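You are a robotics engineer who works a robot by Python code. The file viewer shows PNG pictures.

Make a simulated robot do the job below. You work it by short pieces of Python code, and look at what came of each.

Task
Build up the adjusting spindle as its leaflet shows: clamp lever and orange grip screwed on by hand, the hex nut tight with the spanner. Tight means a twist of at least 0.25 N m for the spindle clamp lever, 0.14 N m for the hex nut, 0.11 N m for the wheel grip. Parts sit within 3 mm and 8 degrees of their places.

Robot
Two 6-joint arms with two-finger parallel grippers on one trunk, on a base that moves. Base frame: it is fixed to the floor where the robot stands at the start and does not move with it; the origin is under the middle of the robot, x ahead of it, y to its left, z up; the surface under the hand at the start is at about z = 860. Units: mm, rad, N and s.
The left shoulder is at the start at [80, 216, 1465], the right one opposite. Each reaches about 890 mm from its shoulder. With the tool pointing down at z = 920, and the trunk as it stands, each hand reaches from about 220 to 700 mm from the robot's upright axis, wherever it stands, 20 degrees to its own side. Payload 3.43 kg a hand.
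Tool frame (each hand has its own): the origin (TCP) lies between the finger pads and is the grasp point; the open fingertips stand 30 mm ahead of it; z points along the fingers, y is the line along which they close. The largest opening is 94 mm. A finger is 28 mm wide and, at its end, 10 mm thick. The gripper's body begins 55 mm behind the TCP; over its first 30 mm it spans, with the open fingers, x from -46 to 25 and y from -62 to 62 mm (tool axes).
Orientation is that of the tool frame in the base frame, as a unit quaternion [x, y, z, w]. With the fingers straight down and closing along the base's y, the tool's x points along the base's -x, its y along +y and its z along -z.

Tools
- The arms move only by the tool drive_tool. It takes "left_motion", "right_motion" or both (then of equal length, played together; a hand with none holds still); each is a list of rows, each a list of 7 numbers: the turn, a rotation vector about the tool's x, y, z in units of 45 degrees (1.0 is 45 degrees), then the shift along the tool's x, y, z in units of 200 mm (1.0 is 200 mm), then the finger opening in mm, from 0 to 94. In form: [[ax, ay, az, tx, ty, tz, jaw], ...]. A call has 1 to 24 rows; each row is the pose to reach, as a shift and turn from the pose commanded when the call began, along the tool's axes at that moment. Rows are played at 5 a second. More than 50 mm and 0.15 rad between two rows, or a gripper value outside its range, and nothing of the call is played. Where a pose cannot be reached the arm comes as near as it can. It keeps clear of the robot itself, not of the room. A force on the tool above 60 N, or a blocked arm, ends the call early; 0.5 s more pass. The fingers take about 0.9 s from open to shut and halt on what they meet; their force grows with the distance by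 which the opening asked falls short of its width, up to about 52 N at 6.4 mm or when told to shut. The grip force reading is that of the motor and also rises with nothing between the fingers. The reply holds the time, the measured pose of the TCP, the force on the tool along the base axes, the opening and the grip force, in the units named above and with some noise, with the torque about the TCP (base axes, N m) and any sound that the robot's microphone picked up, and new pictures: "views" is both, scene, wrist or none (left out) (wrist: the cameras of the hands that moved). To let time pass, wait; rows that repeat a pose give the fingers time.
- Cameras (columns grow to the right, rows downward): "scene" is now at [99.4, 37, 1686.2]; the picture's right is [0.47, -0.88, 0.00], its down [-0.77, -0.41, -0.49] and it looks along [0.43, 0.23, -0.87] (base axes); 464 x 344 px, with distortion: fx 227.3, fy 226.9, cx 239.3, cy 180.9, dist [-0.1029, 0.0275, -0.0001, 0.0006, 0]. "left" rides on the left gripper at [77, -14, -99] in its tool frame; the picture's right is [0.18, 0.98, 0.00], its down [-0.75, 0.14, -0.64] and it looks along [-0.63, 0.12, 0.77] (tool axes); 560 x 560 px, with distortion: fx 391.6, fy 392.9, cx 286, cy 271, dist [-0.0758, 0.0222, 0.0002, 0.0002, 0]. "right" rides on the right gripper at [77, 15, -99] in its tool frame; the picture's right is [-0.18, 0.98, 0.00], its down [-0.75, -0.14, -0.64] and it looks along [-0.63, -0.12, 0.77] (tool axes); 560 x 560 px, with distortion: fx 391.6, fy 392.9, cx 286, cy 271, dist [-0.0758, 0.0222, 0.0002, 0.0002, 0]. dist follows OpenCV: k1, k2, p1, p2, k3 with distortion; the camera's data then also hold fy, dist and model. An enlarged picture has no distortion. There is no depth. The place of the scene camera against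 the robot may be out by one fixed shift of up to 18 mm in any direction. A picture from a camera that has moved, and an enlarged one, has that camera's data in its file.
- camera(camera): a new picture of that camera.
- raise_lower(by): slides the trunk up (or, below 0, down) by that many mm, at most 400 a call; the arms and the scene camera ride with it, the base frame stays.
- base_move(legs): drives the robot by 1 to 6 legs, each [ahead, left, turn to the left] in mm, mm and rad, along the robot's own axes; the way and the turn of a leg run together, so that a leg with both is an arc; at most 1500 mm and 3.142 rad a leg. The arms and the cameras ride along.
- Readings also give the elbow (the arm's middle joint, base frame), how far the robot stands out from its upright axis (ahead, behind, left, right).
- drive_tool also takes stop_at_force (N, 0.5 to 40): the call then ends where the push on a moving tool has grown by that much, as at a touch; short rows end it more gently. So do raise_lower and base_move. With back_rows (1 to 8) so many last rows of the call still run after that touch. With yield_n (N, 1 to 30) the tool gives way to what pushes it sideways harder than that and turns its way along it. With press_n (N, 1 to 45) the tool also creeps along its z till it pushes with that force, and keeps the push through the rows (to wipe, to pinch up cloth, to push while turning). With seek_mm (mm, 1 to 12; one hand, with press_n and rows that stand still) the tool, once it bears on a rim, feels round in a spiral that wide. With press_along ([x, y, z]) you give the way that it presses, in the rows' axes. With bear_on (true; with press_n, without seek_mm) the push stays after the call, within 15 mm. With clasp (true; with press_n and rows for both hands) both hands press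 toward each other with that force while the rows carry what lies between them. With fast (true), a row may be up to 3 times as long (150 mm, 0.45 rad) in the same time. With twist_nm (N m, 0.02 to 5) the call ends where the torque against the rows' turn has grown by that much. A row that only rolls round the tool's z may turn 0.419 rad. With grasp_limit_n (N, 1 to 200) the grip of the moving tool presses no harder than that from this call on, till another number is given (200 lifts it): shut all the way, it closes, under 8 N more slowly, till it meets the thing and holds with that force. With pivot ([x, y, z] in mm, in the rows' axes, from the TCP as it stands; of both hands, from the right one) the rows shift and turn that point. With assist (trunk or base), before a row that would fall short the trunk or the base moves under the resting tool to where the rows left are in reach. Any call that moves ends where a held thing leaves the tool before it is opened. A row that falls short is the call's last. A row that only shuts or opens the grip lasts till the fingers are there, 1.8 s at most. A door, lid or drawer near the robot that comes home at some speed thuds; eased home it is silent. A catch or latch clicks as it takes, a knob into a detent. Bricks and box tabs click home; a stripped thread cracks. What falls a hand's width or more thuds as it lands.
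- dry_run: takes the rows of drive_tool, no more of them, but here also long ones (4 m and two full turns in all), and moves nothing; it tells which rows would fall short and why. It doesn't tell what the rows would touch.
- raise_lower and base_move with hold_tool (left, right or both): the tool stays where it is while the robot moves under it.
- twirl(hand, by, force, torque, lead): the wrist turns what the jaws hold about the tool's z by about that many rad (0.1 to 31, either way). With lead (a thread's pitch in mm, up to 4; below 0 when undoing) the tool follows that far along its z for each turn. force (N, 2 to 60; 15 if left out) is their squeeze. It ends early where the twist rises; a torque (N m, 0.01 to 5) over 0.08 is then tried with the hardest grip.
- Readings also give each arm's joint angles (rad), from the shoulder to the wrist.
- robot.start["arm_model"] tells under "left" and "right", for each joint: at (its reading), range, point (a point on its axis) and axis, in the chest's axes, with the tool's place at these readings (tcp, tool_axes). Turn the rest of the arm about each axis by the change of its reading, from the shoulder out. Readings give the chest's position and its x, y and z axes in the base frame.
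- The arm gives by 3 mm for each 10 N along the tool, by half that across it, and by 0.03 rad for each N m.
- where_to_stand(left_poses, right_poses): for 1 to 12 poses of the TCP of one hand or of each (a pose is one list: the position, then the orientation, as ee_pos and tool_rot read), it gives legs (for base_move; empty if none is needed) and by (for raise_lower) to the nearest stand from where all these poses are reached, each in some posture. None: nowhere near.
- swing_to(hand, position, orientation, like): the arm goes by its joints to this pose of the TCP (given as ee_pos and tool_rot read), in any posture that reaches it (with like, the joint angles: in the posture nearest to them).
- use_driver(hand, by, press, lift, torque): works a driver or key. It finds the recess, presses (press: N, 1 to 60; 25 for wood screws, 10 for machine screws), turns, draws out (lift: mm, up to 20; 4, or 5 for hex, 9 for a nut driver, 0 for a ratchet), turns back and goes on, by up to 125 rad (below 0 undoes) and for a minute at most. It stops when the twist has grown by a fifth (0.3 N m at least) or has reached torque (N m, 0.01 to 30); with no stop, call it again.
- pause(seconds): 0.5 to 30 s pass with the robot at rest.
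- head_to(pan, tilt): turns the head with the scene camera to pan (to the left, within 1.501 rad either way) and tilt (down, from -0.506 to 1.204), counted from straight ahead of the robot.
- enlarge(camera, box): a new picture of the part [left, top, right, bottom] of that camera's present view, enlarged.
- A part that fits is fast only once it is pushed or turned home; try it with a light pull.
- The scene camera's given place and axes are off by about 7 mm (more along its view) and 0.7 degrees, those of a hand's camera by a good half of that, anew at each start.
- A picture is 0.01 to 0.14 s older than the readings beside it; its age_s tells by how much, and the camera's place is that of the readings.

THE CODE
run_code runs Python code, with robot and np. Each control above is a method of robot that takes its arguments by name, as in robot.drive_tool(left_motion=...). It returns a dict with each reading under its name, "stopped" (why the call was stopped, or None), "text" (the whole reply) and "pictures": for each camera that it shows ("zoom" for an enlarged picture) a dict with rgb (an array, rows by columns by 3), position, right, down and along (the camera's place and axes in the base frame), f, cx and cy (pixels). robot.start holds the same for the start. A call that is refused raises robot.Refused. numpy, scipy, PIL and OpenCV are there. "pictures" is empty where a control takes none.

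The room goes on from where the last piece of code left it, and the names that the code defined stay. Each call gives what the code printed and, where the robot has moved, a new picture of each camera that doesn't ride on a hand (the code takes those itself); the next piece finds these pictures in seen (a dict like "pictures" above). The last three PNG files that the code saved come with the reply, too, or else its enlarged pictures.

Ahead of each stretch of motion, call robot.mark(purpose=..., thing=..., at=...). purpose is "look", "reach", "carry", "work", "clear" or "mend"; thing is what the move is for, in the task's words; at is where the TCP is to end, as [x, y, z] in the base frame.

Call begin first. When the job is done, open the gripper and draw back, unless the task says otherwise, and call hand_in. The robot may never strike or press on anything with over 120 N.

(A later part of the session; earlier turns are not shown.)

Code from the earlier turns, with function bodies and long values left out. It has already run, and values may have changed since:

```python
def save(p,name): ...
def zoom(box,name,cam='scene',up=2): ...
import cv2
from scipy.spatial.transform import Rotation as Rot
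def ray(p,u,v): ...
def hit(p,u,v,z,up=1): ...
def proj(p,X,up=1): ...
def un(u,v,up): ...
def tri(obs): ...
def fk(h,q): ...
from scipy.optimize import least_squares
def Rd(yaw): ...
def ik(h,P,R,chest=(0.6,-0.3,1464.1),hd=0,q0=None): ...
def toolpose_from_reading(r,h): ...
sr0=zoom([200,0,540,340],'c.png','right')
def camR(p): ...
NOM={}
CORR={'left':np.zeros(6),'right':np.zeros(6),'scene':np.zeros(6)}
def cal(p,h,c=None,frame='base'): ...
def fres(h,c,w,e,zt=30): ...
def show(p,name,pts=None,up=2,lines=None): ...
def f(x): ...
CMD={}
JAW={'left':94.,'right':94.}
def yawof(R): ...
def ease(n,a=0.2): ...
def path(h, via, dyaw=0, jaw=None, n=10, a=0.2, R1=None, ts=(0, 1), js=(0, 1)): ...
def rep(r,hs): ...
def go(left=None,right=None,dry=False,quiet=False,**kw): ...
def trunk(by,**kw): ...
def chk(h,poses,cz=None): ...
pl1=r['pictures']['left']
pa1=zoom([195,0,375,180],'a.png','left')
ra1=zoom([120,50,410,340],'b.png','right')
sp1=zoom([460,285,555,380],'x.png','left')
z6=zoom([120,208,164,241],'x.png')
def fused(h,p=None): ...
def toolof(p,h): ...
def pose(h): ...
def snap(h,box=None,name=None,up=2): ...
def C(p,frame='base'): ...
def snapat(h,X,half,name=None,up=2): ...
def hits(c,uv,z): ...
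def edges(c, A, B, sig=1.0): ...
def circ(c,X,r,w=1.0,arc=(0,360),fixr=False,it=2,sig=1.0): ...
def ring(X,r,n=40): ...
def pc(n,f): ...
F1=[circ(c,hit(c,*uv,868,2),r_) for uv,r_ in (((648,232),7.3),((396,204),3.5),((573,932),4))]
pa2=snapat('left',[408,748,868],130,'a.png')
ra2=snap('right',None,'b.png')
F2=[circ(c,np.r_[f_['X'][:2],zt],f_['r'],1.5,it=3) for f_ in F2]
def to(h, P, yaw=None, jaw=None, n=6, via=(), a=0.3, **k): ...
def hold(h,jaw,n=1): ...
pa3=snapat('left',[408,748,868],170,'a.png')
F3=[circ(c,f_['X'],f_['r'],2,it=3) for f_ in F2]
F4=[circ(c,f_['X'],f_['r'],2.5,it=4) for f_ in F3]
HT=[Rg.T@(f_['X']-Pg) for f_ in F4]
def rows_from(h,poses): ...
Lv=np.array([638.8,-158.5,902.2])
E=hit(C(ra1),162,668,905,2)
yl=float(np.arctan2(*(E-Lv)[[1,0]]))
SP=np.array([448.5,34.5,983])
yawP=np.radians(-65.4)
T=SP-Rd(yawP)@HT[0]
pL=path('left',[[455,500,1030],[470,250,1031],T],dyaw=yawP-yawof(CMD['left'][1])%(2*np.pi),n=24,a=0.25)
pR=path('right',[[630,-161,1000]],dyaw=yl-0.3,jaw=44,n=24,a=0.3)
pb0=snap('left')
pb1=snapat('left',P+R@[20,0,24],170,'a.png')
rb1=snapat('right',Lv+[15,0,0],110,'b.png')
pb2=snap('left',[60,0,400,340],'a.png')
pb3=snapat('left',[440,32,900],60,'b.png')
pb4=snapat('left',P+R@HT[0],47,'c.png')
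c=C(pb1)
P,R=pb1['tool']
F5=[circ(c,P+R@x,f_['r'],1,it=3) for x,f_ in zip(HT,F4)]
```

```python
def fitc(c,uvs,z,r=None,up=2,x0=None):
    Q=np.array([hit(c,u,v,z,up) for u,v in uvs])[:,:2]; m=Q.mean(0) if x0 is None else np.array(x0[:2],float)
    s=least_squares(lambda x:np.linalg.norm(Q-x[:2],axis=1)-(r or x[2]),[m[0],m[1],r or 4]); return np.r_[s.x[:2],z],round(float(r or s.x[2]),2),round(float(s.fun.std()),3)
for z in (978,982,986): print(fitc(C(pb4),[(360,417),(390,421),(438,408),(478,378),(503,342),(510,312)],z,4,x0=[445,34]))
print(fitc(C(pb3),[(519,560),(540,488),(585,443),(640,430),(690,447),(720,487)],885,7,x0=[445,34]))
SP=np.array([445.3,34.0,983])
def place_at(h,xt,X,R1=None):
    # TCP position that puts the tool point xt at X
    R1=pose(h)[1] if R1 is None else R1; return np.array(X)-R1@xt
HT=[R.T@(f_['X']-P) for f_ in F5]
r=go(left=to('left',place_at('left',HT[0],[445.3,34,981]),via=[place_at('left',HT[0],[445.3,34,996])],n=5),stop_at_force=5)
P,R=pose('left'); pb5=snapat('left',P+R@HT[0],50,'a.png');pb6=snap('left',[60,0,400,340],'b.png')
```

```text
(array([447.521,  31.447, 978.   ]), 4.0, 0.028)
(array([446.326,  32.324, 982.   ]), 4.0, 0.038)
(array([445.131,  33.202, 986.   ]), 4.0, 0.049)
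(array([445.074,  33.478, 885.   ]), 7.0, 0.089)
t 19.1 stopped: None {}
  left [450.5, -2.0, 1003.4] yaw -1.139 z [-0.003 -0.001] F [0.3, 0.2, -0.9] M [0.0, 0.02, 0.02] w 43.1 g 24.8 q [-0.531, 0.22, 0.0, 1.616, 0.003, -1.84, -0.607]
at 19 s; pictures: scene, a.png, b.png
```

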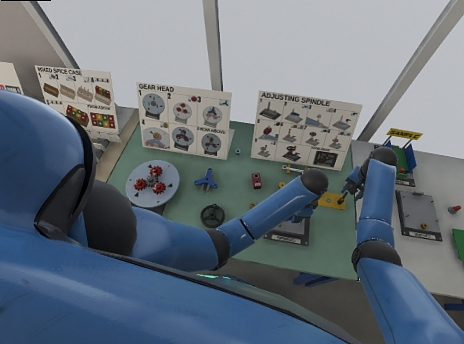

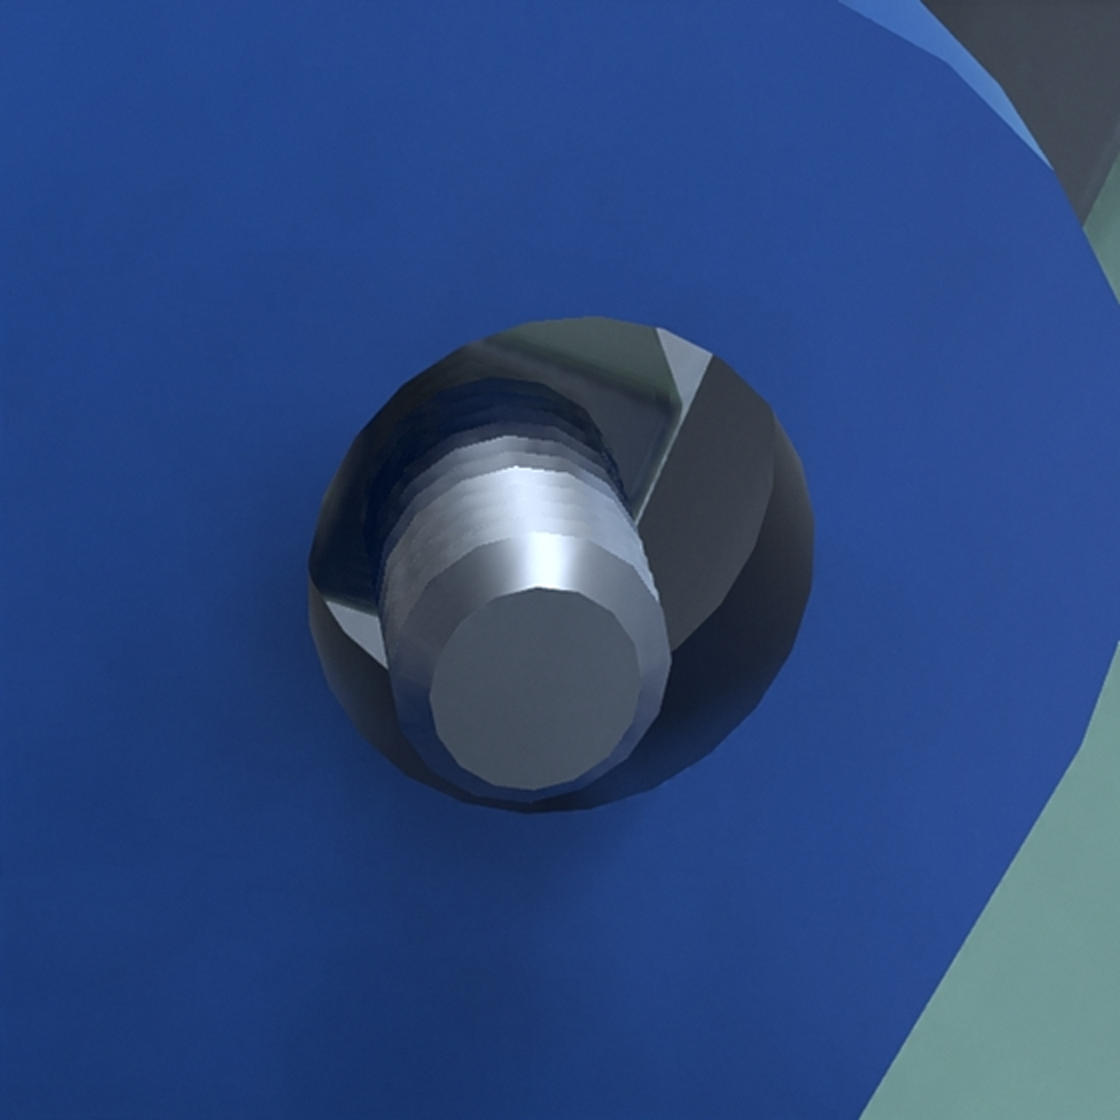

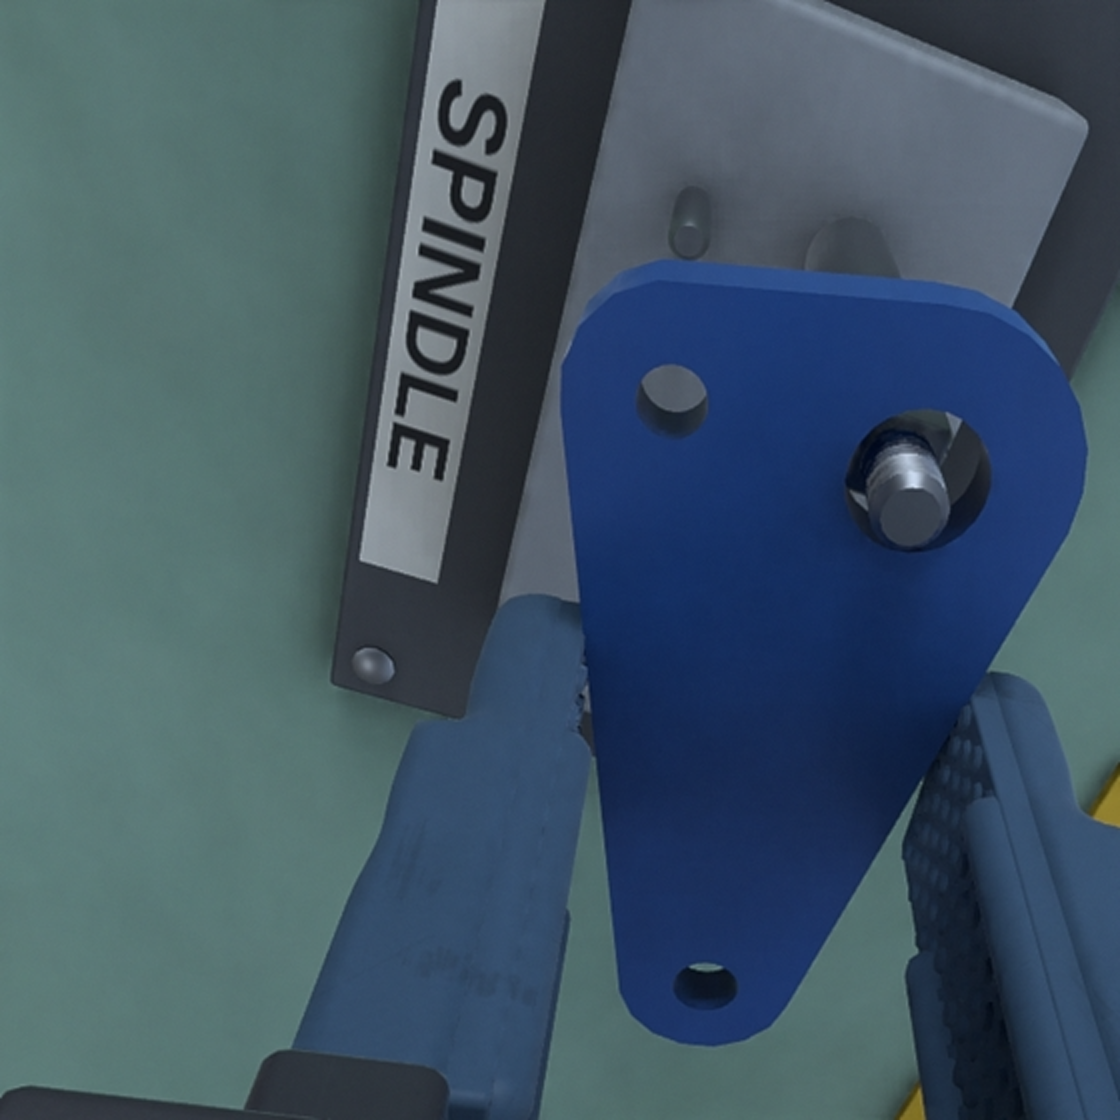

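```python
OBS=[]; STN={}
def sub(p,u,v,w=4):
    g=cv2.cvtColor(np.asarray(p['rgb']).astype('uint8'),cv2.COLOR_RGB2GRAY); q=cv2.cornerSubPix(g,np.float32([[[u,v]]]),(w,w),(-1,-1),(3,30,.01))[0,0]
    return tuple(q) if np.hypot(q[0]-u,q[1]-v)<1.5 else (u,v)
def ob(st,p,up=2,corner=False,**pts):
    STN.setdefault(st,(p['cam'],p['tool']))
    for k,(u,v) in pts.items():
        u,v=un(u,v,up)
        if corner: u,v=sub(p,u,v)
        q=dict(p,position=np.zeros(3),right=np.eye(3)[0],down=np.eye(3)[1],along=np.eye(3)[2]); d=ray(q,u,v)[1]
        OBS.append((st,k,d[:2]/d[2],max(0.4/p['f'],3e-4)))
def obX(st,p,**pts): ob(st,p,1,**{k:proj(C(p),X)[0] for k,X in pts.items()})
ob('r0',sr0,corner=True,l1=(794,161),l2=(815,259),l3=(199,478),l4=(240,550)); ob('r0',sr0,bnr=(111,561))
ob('l5',pb2,corner=True,l3=(376,504),l4=(448,525)); ob('l5',pb2,bnr=(388,607)); ob('l5',pb1,k1=(859,668),peg=(977,817))
ob('l6',pb6,corner=True,l3=(360,560),l4=(438,583)); ob('l6',pb6,bnr=(373,666))
ob('r1',ra1,k1=(1059,65),k2=(46,273),btn=(195,463),nut=(645,436),wash=(459,367),peg=(938,374))
ob('r2',ra2,k1=(883,225),k2=(135,365),btn=(227,522),nut=(570,481))
ob('r3',rb1,k2=(167,322),btn=(517,455),wash=(840,113))
for st,p,F in (('l1',pa1,F1),('l2',pa2,F2),('l3',pa3,F3)): obX(st,p,h0=F[0]['X'],h1=F[1]['X'],h2=F[2]['X'])
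LEVEL=[('l1','l2'),('l1','l3'),('l3','l4'),('k1','k2'),('h0','h1'),('h0','h2')]; DIST=[('h0','h2',75)]; VERT=[]
PTS={}
def ba(verbose=True):
    sts=list(STN); ks=sorted({o[1] for o in OBS}); hs=['left','right']
    def cam(x,st):
        h,(P,R)=STN[st]; c=x[6*hs.index(h):6*hs.index(h)+6]; d=x[14+6*sts.index(st):20+6*sts.index(st)]
        R=Rot.from_rotvec(d[3:]).as_matrix()@R; return P+d[:3]+R@(NOM[h][0]+c[:3]),R@Rot.from_rotvec(c[3:]).as_matrix()@NOM[h][1]
    x0=np.r_[CORR['left'],CORR['right'],13.7,.5,np.zeros(6*len(sts))]; n0=len(x0); X0=[]
    for k in ks:
        if k in PTS: X0.append(PTS[k]); continue
        st,_,m,_=[o for o in OBS if o[1]==k][0]; o_,Rc=cam(x0,st); d=Rc@np.r_[m,1]; X0.append(o_+d*(880-o_[2])/d[2])
    x0=np.r_[x0,np.ravel(X0)]
    def f(x):
        X=dict(zip(ks,x[n0:].reshape(-1,3))); cs={s_:cam(x,s_) for s_ in sts}; r=[]
        for st,k,m,sg in OBS: v=cs[st][1].T@(X[k]-cs[st][0]); r.append((v[:2]/v[2]-m)/sg)
        r.append((x[14:n0].reshape(-1,6)/[.4,.4,.4,.0012,.0012,.0012]).ravel())
        r.append([(X[a][2]-X[b][2])/.05 for a,b in LEVEL]+[(np.linalg.norm(X[a]-X[b])-d)/.15 for a,b,d in DIST])
        for a,b in VERT: r.append((X[a]-X[b])[:2]/.05)
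        r.append([(X[k][2]-900)/300 for k in ks])
        r.append(np.r_[fres('left',x[:6],x[12],x[13])/2,fres('right',x[6:12],x[12],x[13])/2,x[:3]/5,x[6:9]/5,x[3:6]/.006,x[9:12]/.006,(x[12]-14)/.5,x[13]/.5])
        return np.concatenate(r)
    s=least_squares(f,x0,x_scale='jac'); x=s.x; sd=np.sqrt(np.diag(np.linalg.inv(s.jac.T@s.jac)))
    CORR['left']=x[:6].copy();CORR['right']=x[6:12].copy(); PTS.update(zip(ks,x[n0:].reshape(-1,3)))
    for i,st in enumerate(sts):
        h,(P,R)=STN[st]; d=x[14+6*i:20+6*i]; FIT[st]=(P+d[:3],Rot.from_rotvec(d[3:]).as_matrix()@R)
    if verbose:
        print('cost',2*s.cost,len(s.fun)-len(x)); sc=np.array([1,1,1,1e3,1e3,1e3]*2+[1,1]); print(x[:14]*sc,'\n',sd[:14]*sc)
        print([(o[0],o[1],np.round(e,1)) for o,e in zip(OBS,s.fun[:2*len(OBS)].reshape(-1,2)) if np.abs(e).max()>2.5])
        for k,X,e in zip(ks,x[n0:].reshape(-1,3),sd[n0:].reshape(-1,3)):
            if verbose is True or k in verbose: print(k,X,e)
FIT={}
ba()
c=C(pb5); P,R=pb5['tool']
for z in (983,985,987):
    X=hit(c,535,688,z,2); pc('top',circ(c,X,3,.4)); print(fitc(C(pb4),[(360,417),(390,421),(438,408),(478,378),(503,342),(510,312)],z-1,4,x0=[445,34]))
print(fitc(C(pb3),[(519,560),(540,488),(585,443),(640,430),(690,447),(720,487)],885,7,x0=[445,34]))
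pc('hole',circ(c,P+R@HT[0],7.45,1))
```

```text
cost 43.09316206449236 65
[ 3.804 -2.535  0.441 -4.157 -0.399 -1.519 -8.762 -4.285  6.461  4.016  2.611  2.791 13.561  0.227] 
 [0.716 0.382 0.886 2.184 2.396 1.465 0.656 0.473 0.845 2.788 3.004 1.595 0.104 0.323]
[]
bnr [414.156 -91.871 866.823] [0.577 0.682 1.403]
btn [ 638.894 -158.147  902.053] [0.636 0.399 1.12 ]
h0 [440.71  739.552 866.243] [0.613 0.291 1.054]
h1 [442.017 765.549 866.242] [0.619 0.281 1.055]
h2 [365.823 743.452 866.242] [0.646 0.321 1.052]
k1 [569.994 -17.36  860.52 ] [0.557 0.385 0.979]
k2 [ 624.329 -194.153  860.519] [0.6  0.53 0.98]
l1 [368.952  33.886 866.532] [0.595 0.495 1.317]
l2 [384.267  38.712 866.532] [0.591 0.516 1.318]
l3 [401.43  -71.197 866.532] [0.552 0.584 1.316]
l4 [416.749 -66.496 866.535] [0.552 0.575 1.316]
nut [636.113 -80.779 877.588] [0.875 0.335 1.603]
peg [620.474 -27.954 872.279] [0.635 0.393 1.077]
wash [ 631.306 -116.778  866.345] [0.744 0.391 1.535]
top [445.305  32.17  983.   ] r 3.061 n 88 e 0.018
(array([446.382,  32.032, 982.   ]), 4.0, 0.041)
top [444.595  32.694 985.   ] r 3.01 n 87 e 0.017
(array([445.781,  32.476, 984.   ]), 4.0, 0.047)
top [443.886  33.221 987.   ] r 2.959 n 86 e 0.018
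(array([445.18 ,  32.921, 986.   ]), 4.0, 0.052)
(array([445.453,  32.812, 885.   ]), 7.0, 0.095)
hole [444.528  34.623 980.463] r 7.402 n 88 e 0.022
at 19 s; pictures: none, as the robot has not moved
```

```python
for z in (970,972,974): Q=[hit(c,*uv,z,2) for uv in ((684,400),(478,336),(320,600))]; print(z,(Q[0]+Q[2])/2,np.linalg.norm(Q[0]-Q[1]),np.linalg.norm(Q[2]-Q[1]),np.degrees(np.arctan2(*(Q[0]-Q[1])[[1,0]])))
def rel(h,ds,jaw=None,dyaw=0):
    P0,R0=CMD[h]; return [(P0+np.array(d,float),Rot.from_euler('z',dyaw).as_matrix()@R0,JAW[h] if jaw is None else jaw) for d in ds]
r=go(left=rel('left',[(0.1,-1.7,0),(0.1,-1.7,-1),(0.1,-1.7,-4),(0.1,-1.7,-30),(0.1,-1.7,-56)]),stop_at_force=6)
P,R=pose('left'); pb7=snapat('left',P+R@[10,0,24],170,'a.png')
```

```text
970 [445.015  32.812 970.   ] 6.833741350458917 9.41126342626486 18.866798396311
972 [444.379  33.277 972.   ] 6.731139263289524 9.26996231155828 18.866798396310905
974 [443.743  33.741 974.   ] 6.628537176120019 9.128661196851692 18.866798396311008
t 22.2 stopped: None {}
  left [451.9, -4.2, 947.7] yaw -1.139 z [-0.003 -0.001] F [0.2, 0.1, -0.7] M [-0.01, 0.02, 0.01] w 43.1 g 24.9 q [-0.532, 0.211, 0.0, 1.45, 0.003, -1.667, -0.604]
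at 22 s; pictures: scene, a.png
```

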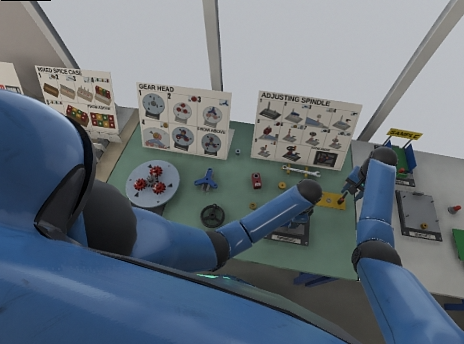

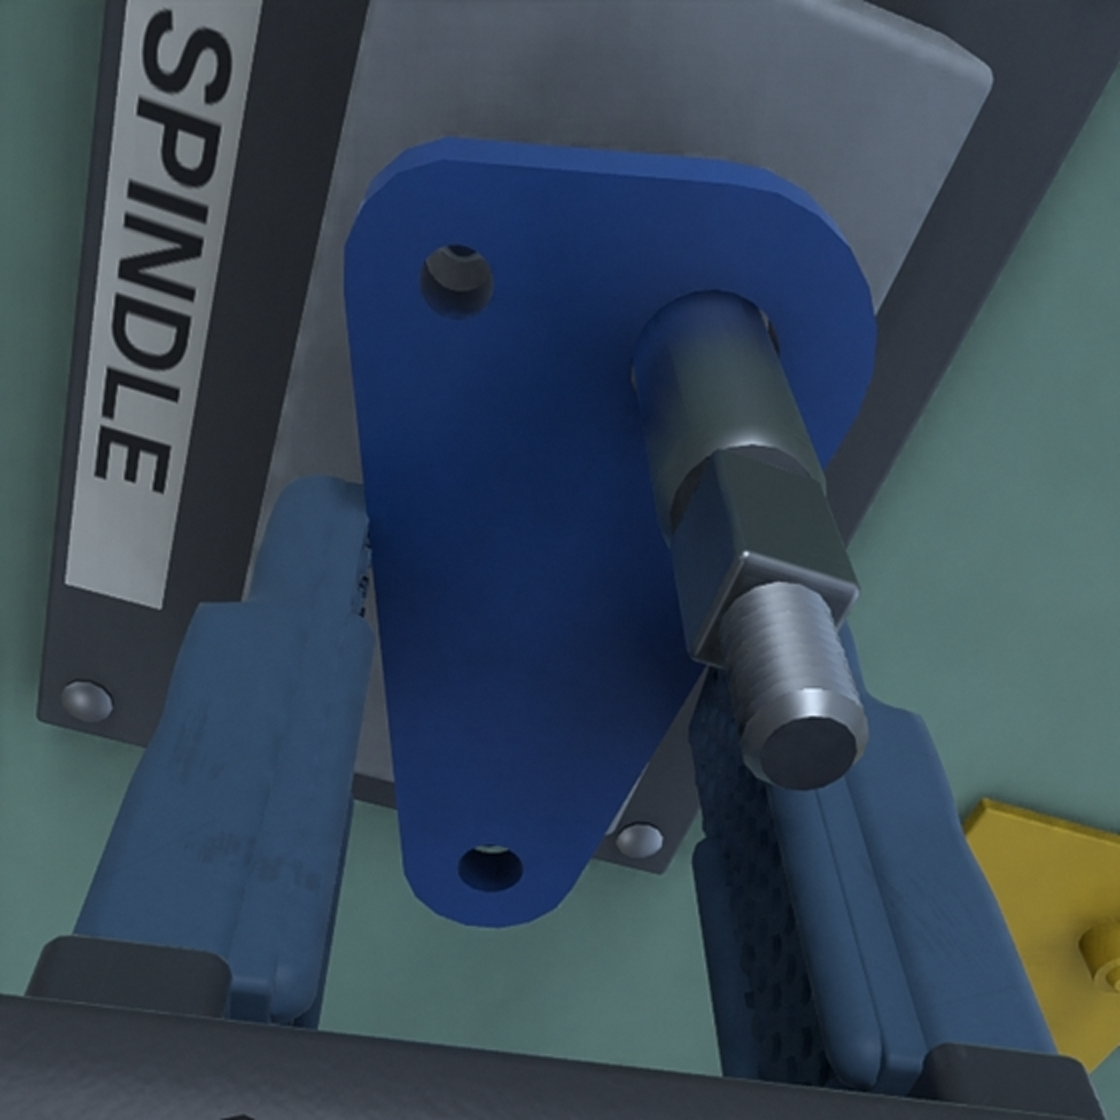

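```python
ob('l7',pb7,corner=True,l3=(66,584),l4=(162,609)); ob('l7',pb7,bnr=(88,701),k1=(982,801),bfr=(639,841)); ob('r0',sr0,bfr=(350,924))
c=C(pb7); f7=circ(c,hit(c,807,753,985.3,2),3,.4); pc('top',f7); obX('l7',pb7,top=f7['X'])
c=C(pb5); f6=circ(c,hit(c,535,688,985.3,2),3,.4); obX('l6',pb5,top=f6['X']); PTS['top']=f6['X']
r=go(left=rel('left',[(0,0,-2.5*k) for k in range(1,14)]),stop_at_force=4)
P,R=pose('left'); pb8=snapat('left',P+R@[10,0,14],200,'a.png'); print(P)
```

```text
top [445.405  31.951 985.3  ] r 2.997 n 82 e 0.023
t 25.4 stopped: stopped in row 13 (left hand): the force on the tool changed by as much as was asked; the commanded pose now lies on the row's line, as far along as the tool got {}
  left [452.8, -2.9, 921.0] yaw -1.139 z [-0.001 -0.002] F [0.0, -0.8, -0.4] M [0.0, -0.03, -0.01] w 43.1 g 25.3 q [-0.532, 0.216, 0.0, 1.356, 0.003, -1.576, -0.606]
[451.978  -3.075 920.049]
at 25 s; pictures: scene, a.png
```

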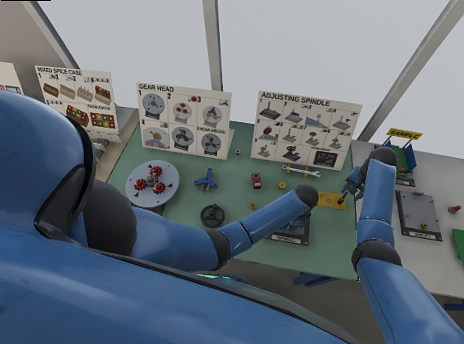

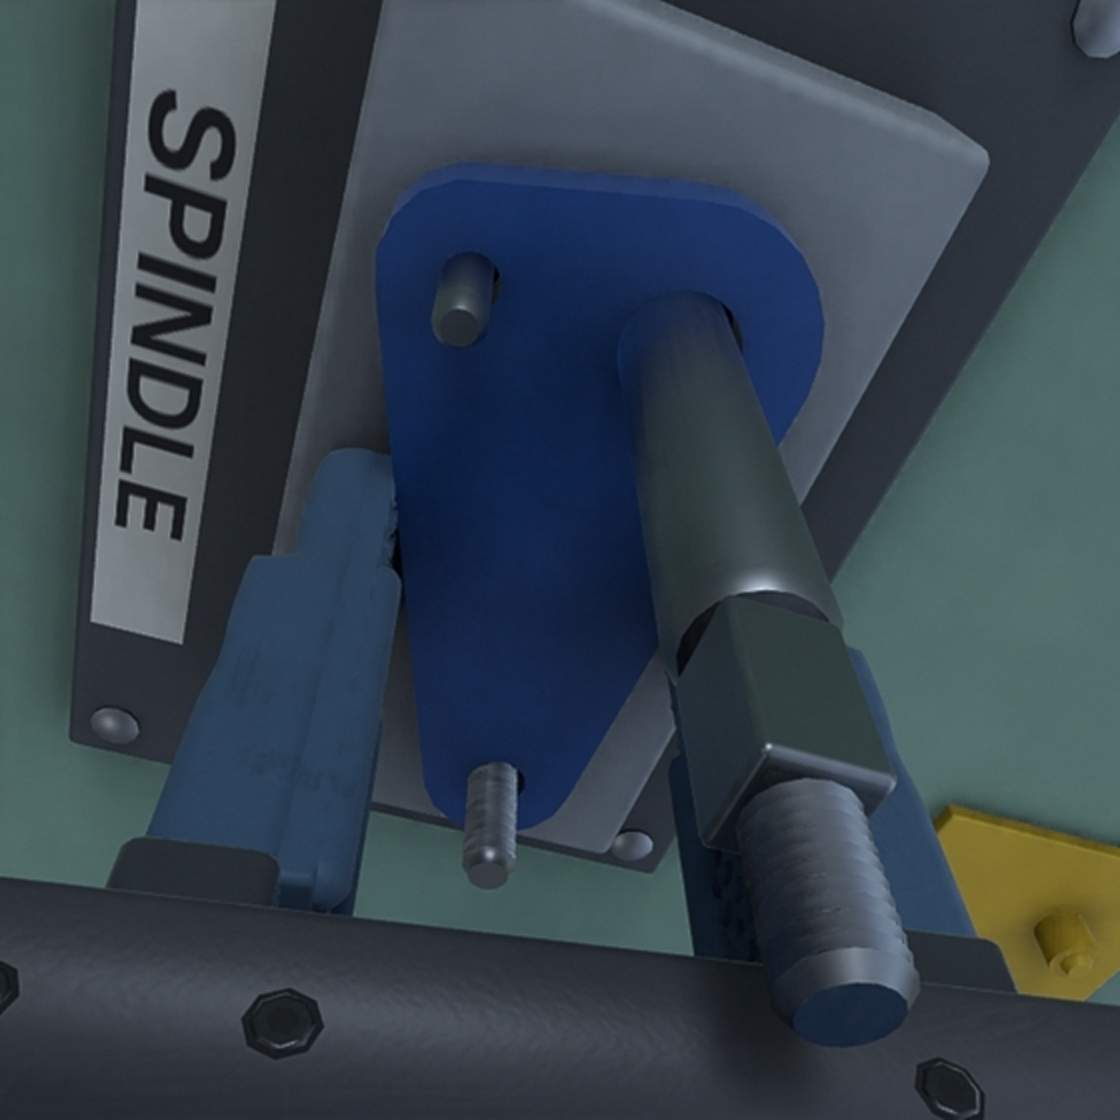

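```python
ob('l8',pb8,corner=True,l3=(91,623),l4=(183,643)); ob('l8',pb8,bnr=(115,725),k1=(948,807),bfr=(631,846),peg=(1075,964))
c=C(pb8); f8=circ(c,hit(c,850,1014,985.3,2),3,.4); pc('top',f8); obX('l8',pb8,top=f8['X'])
pb9=snapat('left',hit(c,488,850,910,2),47,'a.png'); pb10=snapat('left',hit(c,463,305,905,2),47,'b.png')
zsp=snapat('scene',[190,491,868],30,'c.png')
chk('left',[(np.array([175,491,z]),Rd(.35),0) for z in (960,891)])
```

```text
top [446.954  31.928 985.3  ] r 3.106 n 90 e 0.031
left max err 0.0 min margin 0.257 q end [ 1.24  -0.172  0.     1.706 -0.    -1.534 -0.891]
at 25 s; pictures: a.png, b.png, c.png
```

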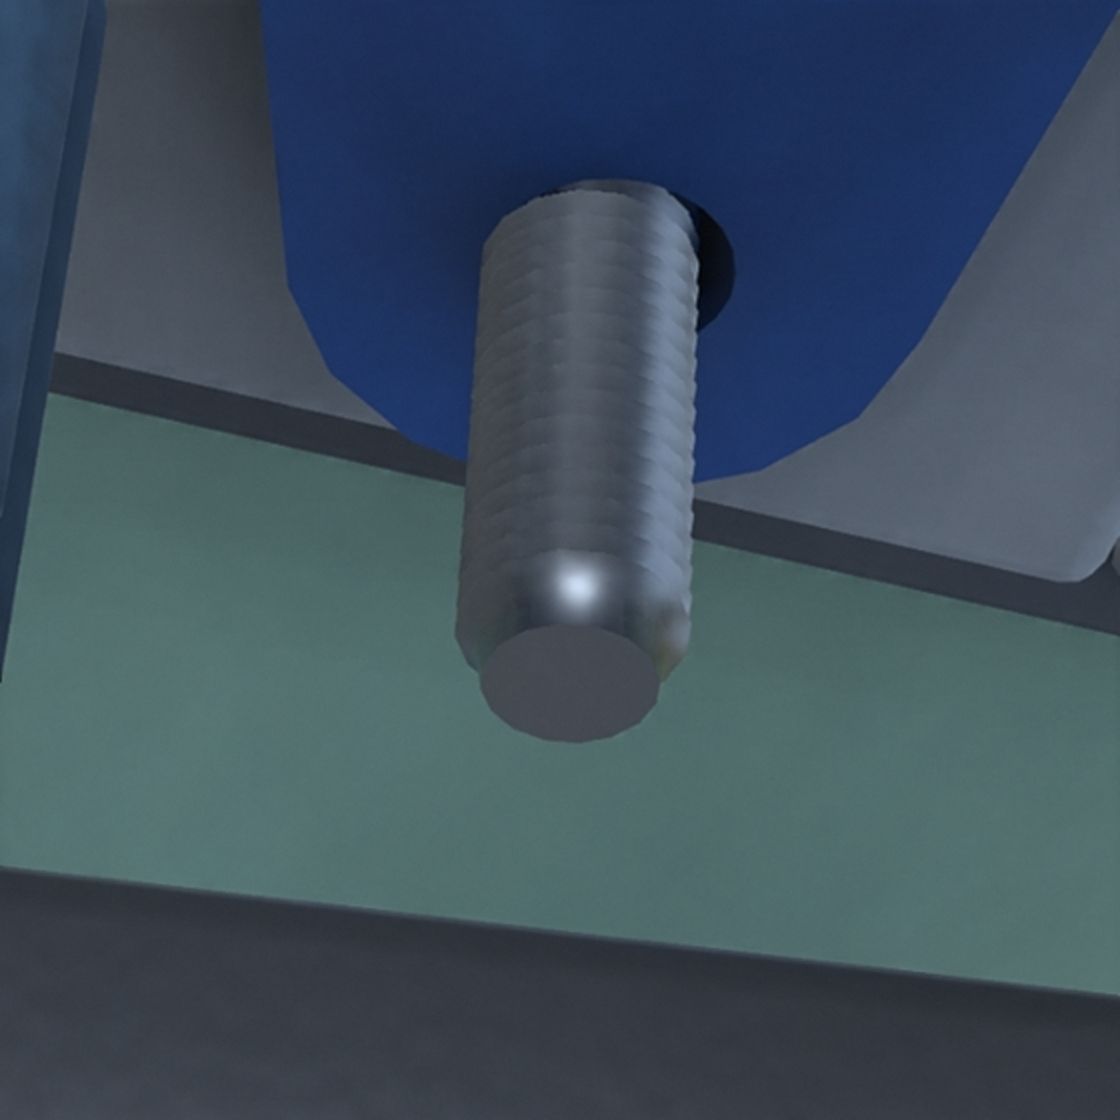

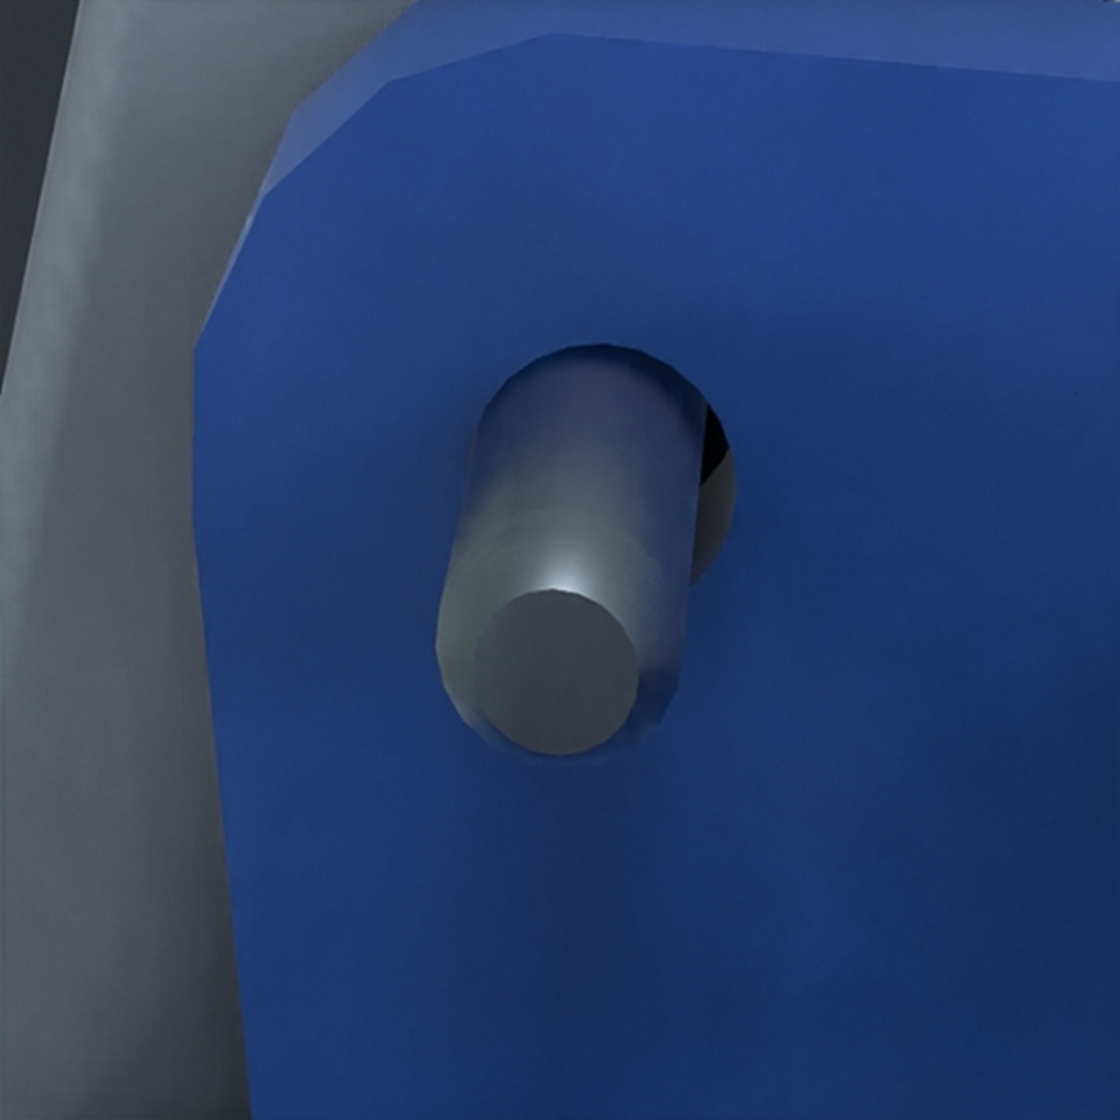

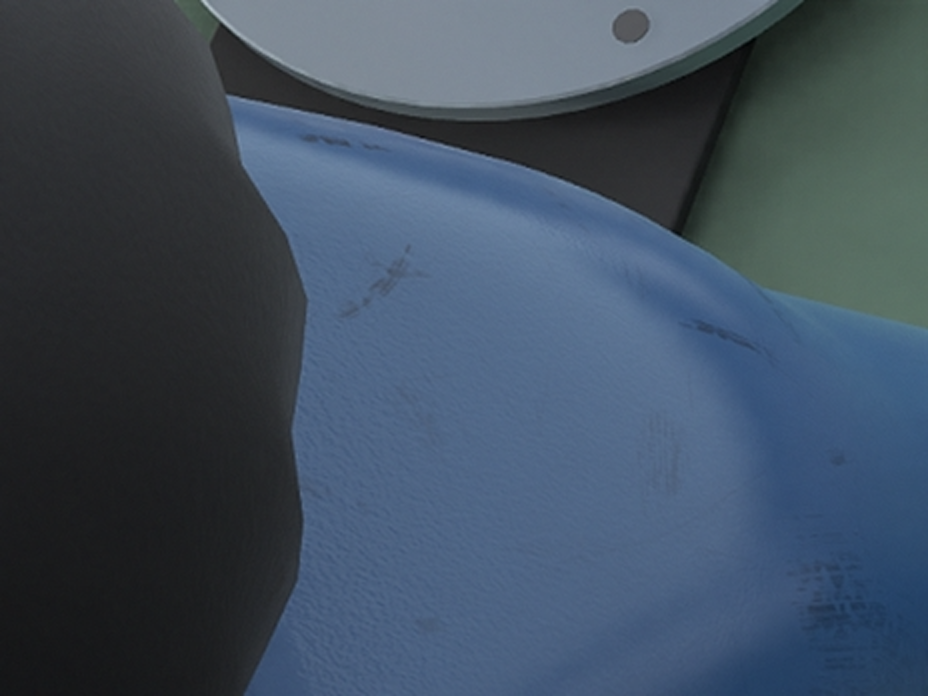

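```python
ob('l8',pb9,stud=(570,683)); ob('r0',sr0,stud=(439,887)); ob('l8',pb10,pin=(557,671)); ob('l5',pb3,pin=(216,486)); ob('l6',pb6,pin=(687,236))
ba(['stud','pin','top','l3'])
show(z6,'c.png'); SPC=hit(C(pl1),1017,666,870,2); print(SPC)
robot.mark(purpose='clear',thing='blue clamp plate',at=[454,-8,1025])
P0,R0=CMD['left']
r=go(left=[(P0,R0,56)]+[(P0+[2*s,-5*s,104*s],R0,56) for s in (.08,.3,.6,.85,1)])
robot.mark(purpose='reach',thing='white spacer',at=[175,491,891])
pL=path('left',[[400,130,1026],[280,350,1005],[SPC[0],SPC[1],950]],dyaw=0.31-yawof(CMD['left'][1]),jaw=40,n=18,a=0.25)
chk('left',pL); d=go(pL,dry=True)
if 'every row' in d['text']:
    r=go(pL); sa0=snap('left',None,'a.png'); sa1=snapat('left',SPC,50,'b.png')
```

```text
cost 75.38935602161811 97
[ 4.133 -2.617 -0.352 -4.094  0.51  -1.539 -8.102 -4.252  5.972  4.012  0.248  2.515 13.64   0.481] 
 [0.633 0.332 0.787 1.907 2.198 1.277 0.587 0.453 0.743 2.689 2.462 1.542 0.094 0.286]
[]
l3 [401.311 -71.032 866.798] [0.445 0.484 0.975]
pin [419.628  26.236 911.398] [0.372 0.44  1.161]
stud [466.325 -37.681 916.941] [0.394 0.42  0.797]
top [444.911  33.06  987.292] [0.411 0.471 0.812]
[174.713 491.567 870.   ]
t 27.2 stopped: None {}
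  left [452.2, -8.3, 1024.9] yaw -1.139 z [-0.001 -0.002] F [1.2, -0.2, -0.8] M [-0.02, -0.01, 0.02] w 55.9 g 0.1 q [-0.541, 0.239, 0.0, 1.655, 0.003, -1.894, -0.595]
left max err 0.0 min margin 0.043 q end [ 1.242 -0.179  0.     1.897  0.001 -1.722 -0.932]
left hand would fall short: row 12, 13, 14, 15, 16, 17, 18 (row 12: the arm would meet the robot's body; short by 22.0 mm and 0.052 rad; another posture of the arm reaches the last pose; with assist the robot looks for a place from which the rows are in reach)
at 27 s; pictures: scene, c.png
```

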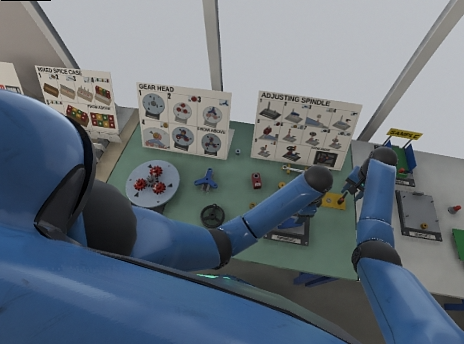

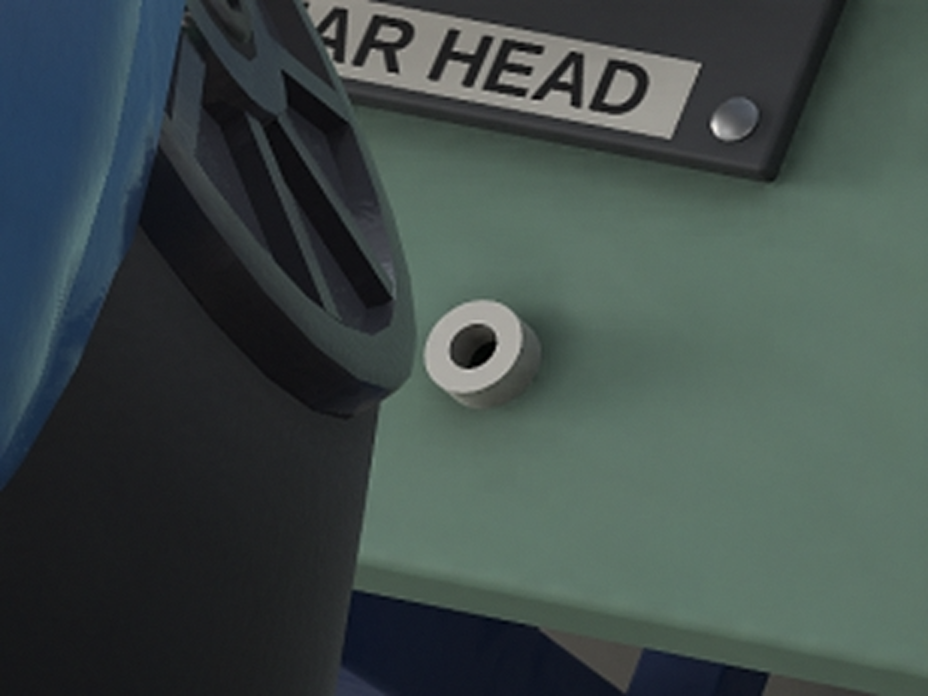

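```python
dy=0.31-yawof(CMD['left'][1])
for zend in (950,891):
  for via in ([[420,200,1026],[345,420,1005],[230,505,975]],[[420,200,1026],[345,420,1005],[190,540,975]]):
    pL=path('left',via+[[SPC[0],SPC[1],zend]],dyaw=dy,jaw=40,n=20,a=0.25); d=go(pL,dry=True)
q=Rot.from_matrix(Rd(.31)).as_quat().tolist()
print(robot.where_to_stand(left_poses=[[175,491,891]+q,[175,491,940]+q])['text'])
```

```text
every row is in reach
every row is in reach
every row is in reach
every row is in reach
legs: []
by: 0.0
at 27 s; pictures: scene
```

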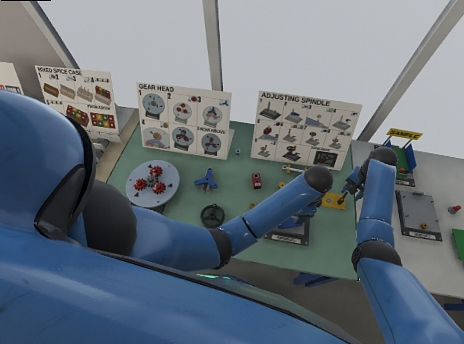

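```python
pL=path('left',[[420,200,1026],[340,415,1015],[230,492,990],[SPC[0],SPC[1],940]],dyaw=dy,jaw=40,n=19,a=0.25); d=go(pL,dry=True)
if 'every row' in d['text']:
    r=go(pL); sa0=snap('left',None,'a.png'); sa1=snapat('left',SPC,50,'b.png'); zf=snapat('scene',[455,0,920],32,'c.png')
```

```text
every row is in reach
t 31.5 stopped: None {}
  left [174.7, 490.8, 939.4] yaw 0.303 z [ 0.003 -0.006] F [-0.1, -0.7, 0.7] M [0.02, -0.04, -0.04] w 40.6 g 0.0 q [1.243, -0.175, 0.0, 1.861, 0.005, -1.691, -0.941]
at 31 s; pictures: scene, a.png, b.png, c.png
```

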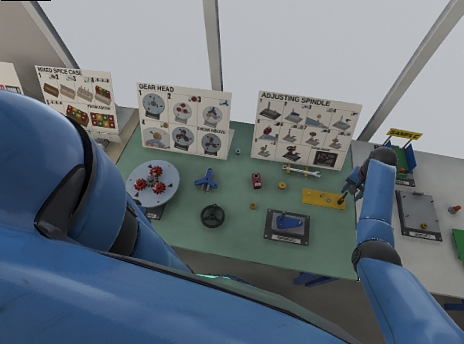

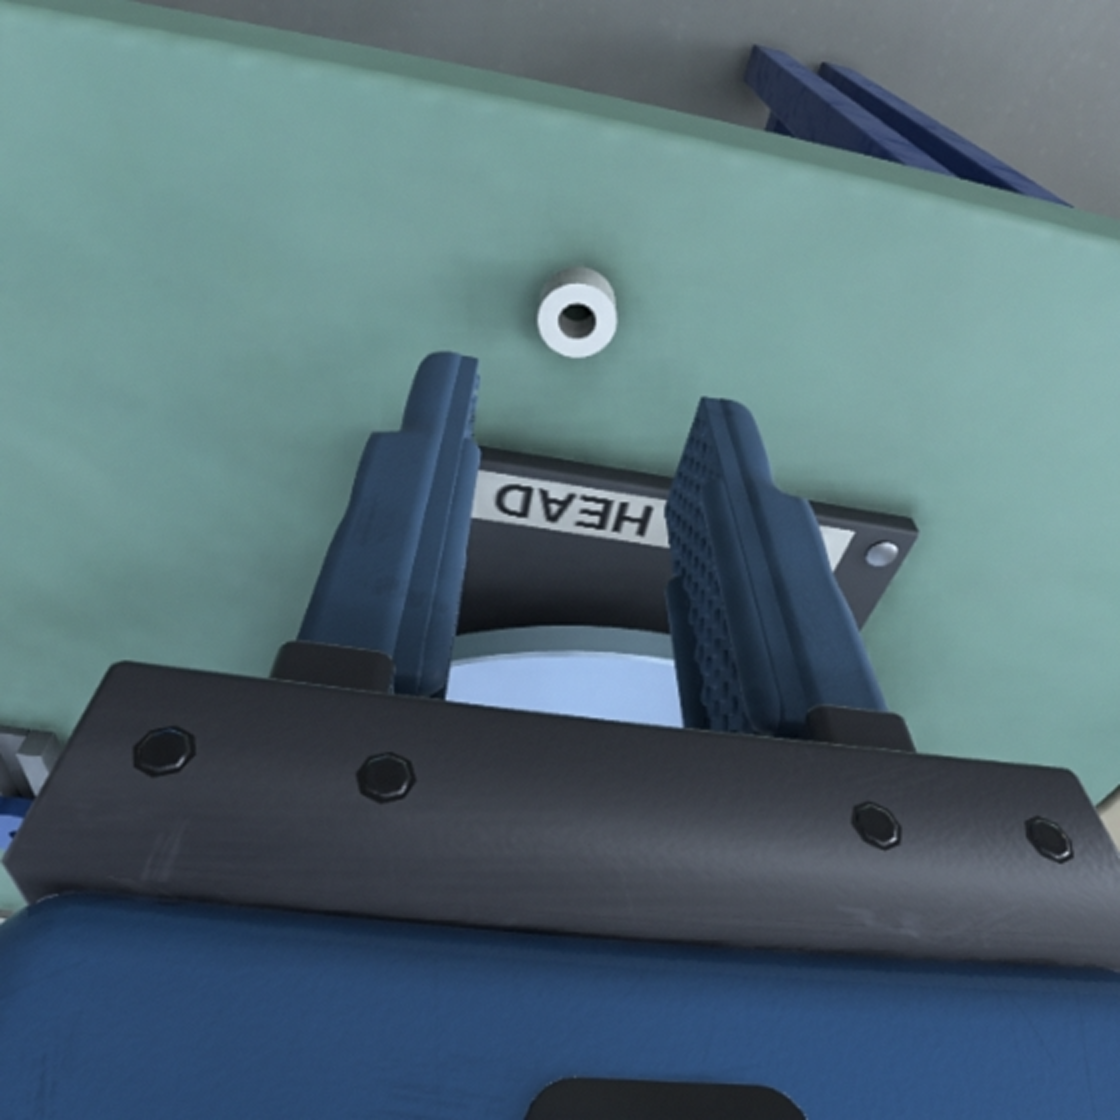

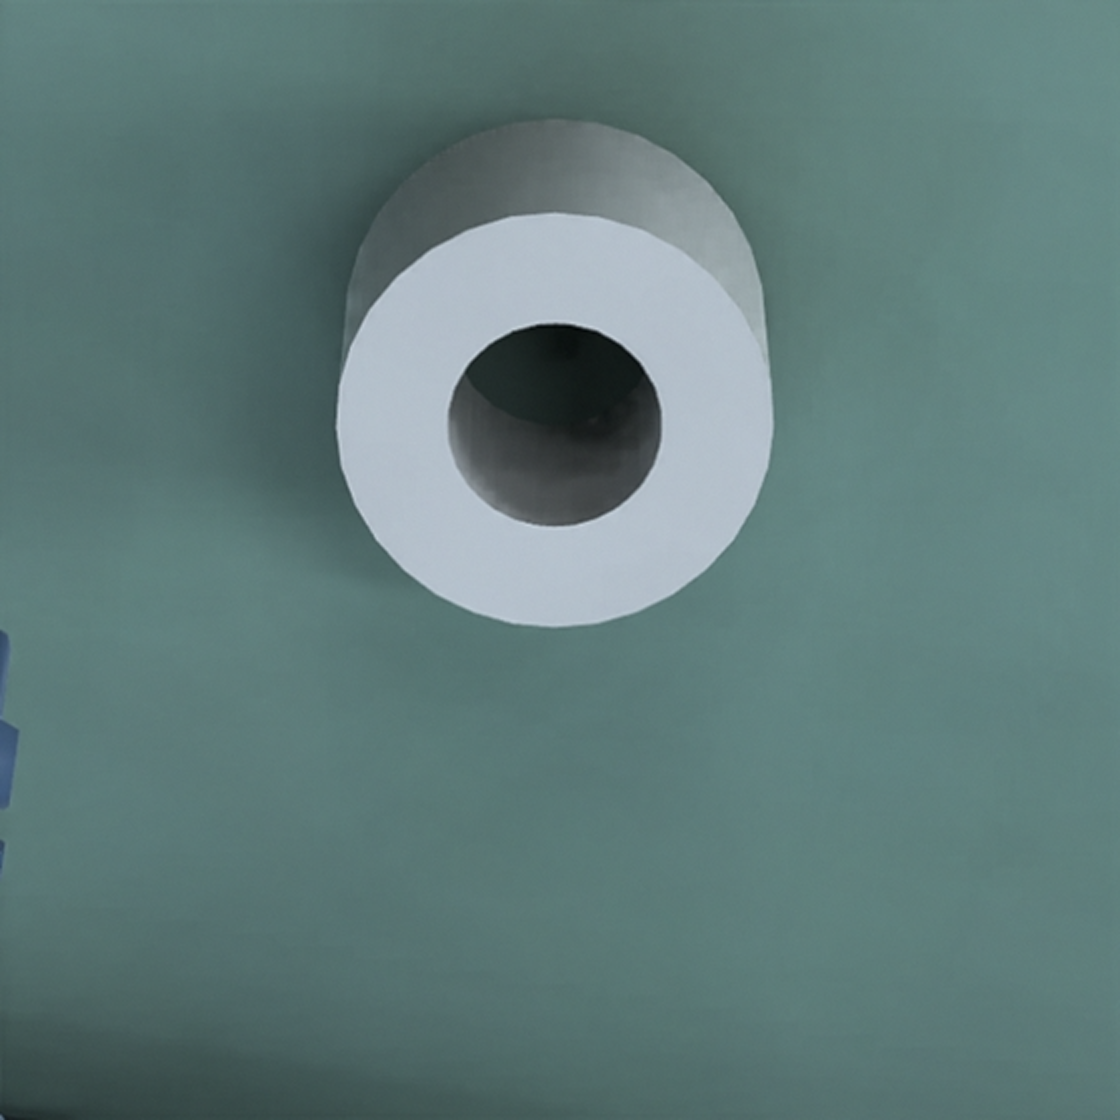

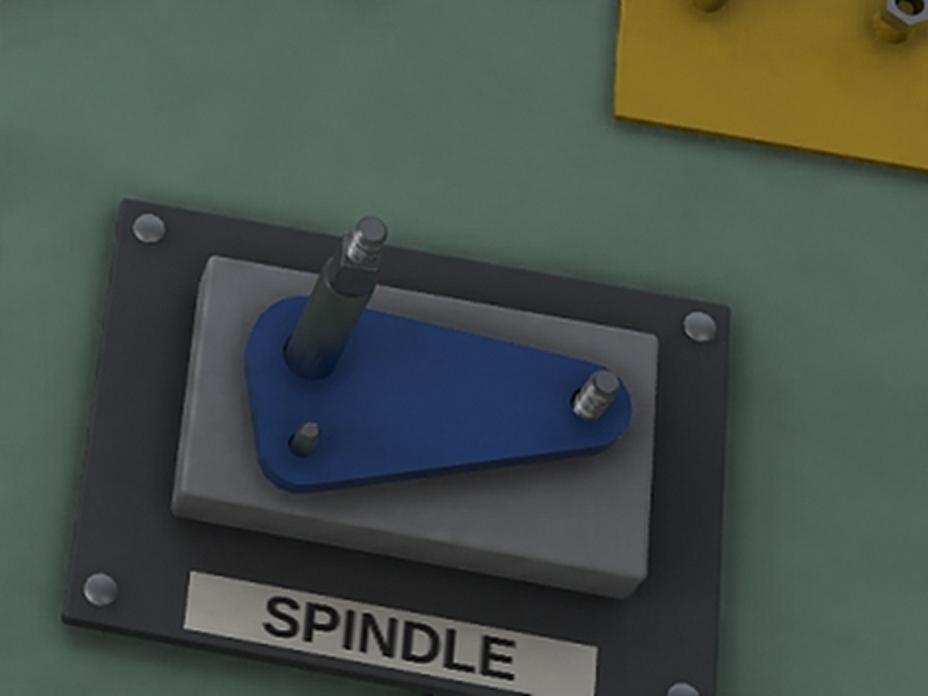

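```python
def zfit(c,f_,rtrue):
    # slide a fitted circle along its ray so that its radius is the known one
    o=c['position']; return o+(f_['X']-o)*rtrue/f_['r']
c=C(sa1); fo=circ(c,hit(c,555,423,870,2),9,.7); fi=circ(c,fo['X'],4.4,.7); pc('out',fo);pc('in',fi)
for z in (859,860,861): pc('bottom',circ(c,np.r_[fo['X'][:2],z],fo['r'],.6,arc=(130,260),fixr=True))
obX('l9',sa1,spc=fi['X']); c1=C(sp1); f_=circ(c1,SPC,9,1.5,it=3); pc('far',f_); obX('l1',sp1,spc=f_['X'])
def level(h,yaw,tilt=None):
    # commanded orientation that makes the measured one Rd(yaw) (times tilt, in tool axes)
    Rm=pose(h)[1]; want=Rd(yaw) if tilt is None else Rd(yaw)@tilt; return want@Rm.T@CMD[h][1]
G=np.r_[fo['X'][:2],891.5]
robot.mark(purpose='reach',thing='white spacer',at=list(map(float,G)))
r=go(left=to('left',G,jaw=32,n=6,via=[G+[0,0,15]],R1=level('left',.31)))
sa2=snapat('left',fo['X'],50); c=C(sa2); f2=circ(c,fo['X'],9,2,it=4); pc('out',f2); P,R=sa2['tool']; print(R.T@(f2['X']-P),R.T@(zfit(c,f2,fo['r'])-P),R[:2,2]); obX('l10',sa2,spc=f2['X'])
```

```text
out [169.558 488.088 870.   ] r 8.981 n 88 e 0.021
in [169.554 488.086 870.   ] r 4.399 n 90 e 0.01
bottom [169.85  488.293 859.   ] r 8.981 n 90 e 0.021
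bottom [169.536 488.108 860.   ] r 8.981 n 90 e 0.017
bottom [169.222 487.92  861.   ] r 8.981 n 90 e 0.019
far [174.846 492.326 870.   ] r 8.798 n 30 e 0.101
t 33.2 stopped: None {}
  left [169.7, 488.6, 891.0] yaw 0.311 z [-0.002 -0.   ] F [-0.6, -0.1, 0.2] M [0.01, -0.07, 0.0] w 31.5 g 0.1 q [1.25, -0.182, 0.0, 1.719, -0.002, -1.538, -0.939]
out [168.963 488.062 870.   ] r 8.924 n 90 e 0.016
[ 1.067  0.529 21.676] [ 0.557  0.64  22.451] [-0.003  0.   ]
at 33 s; pictures: scene, 127_zoom.png
```

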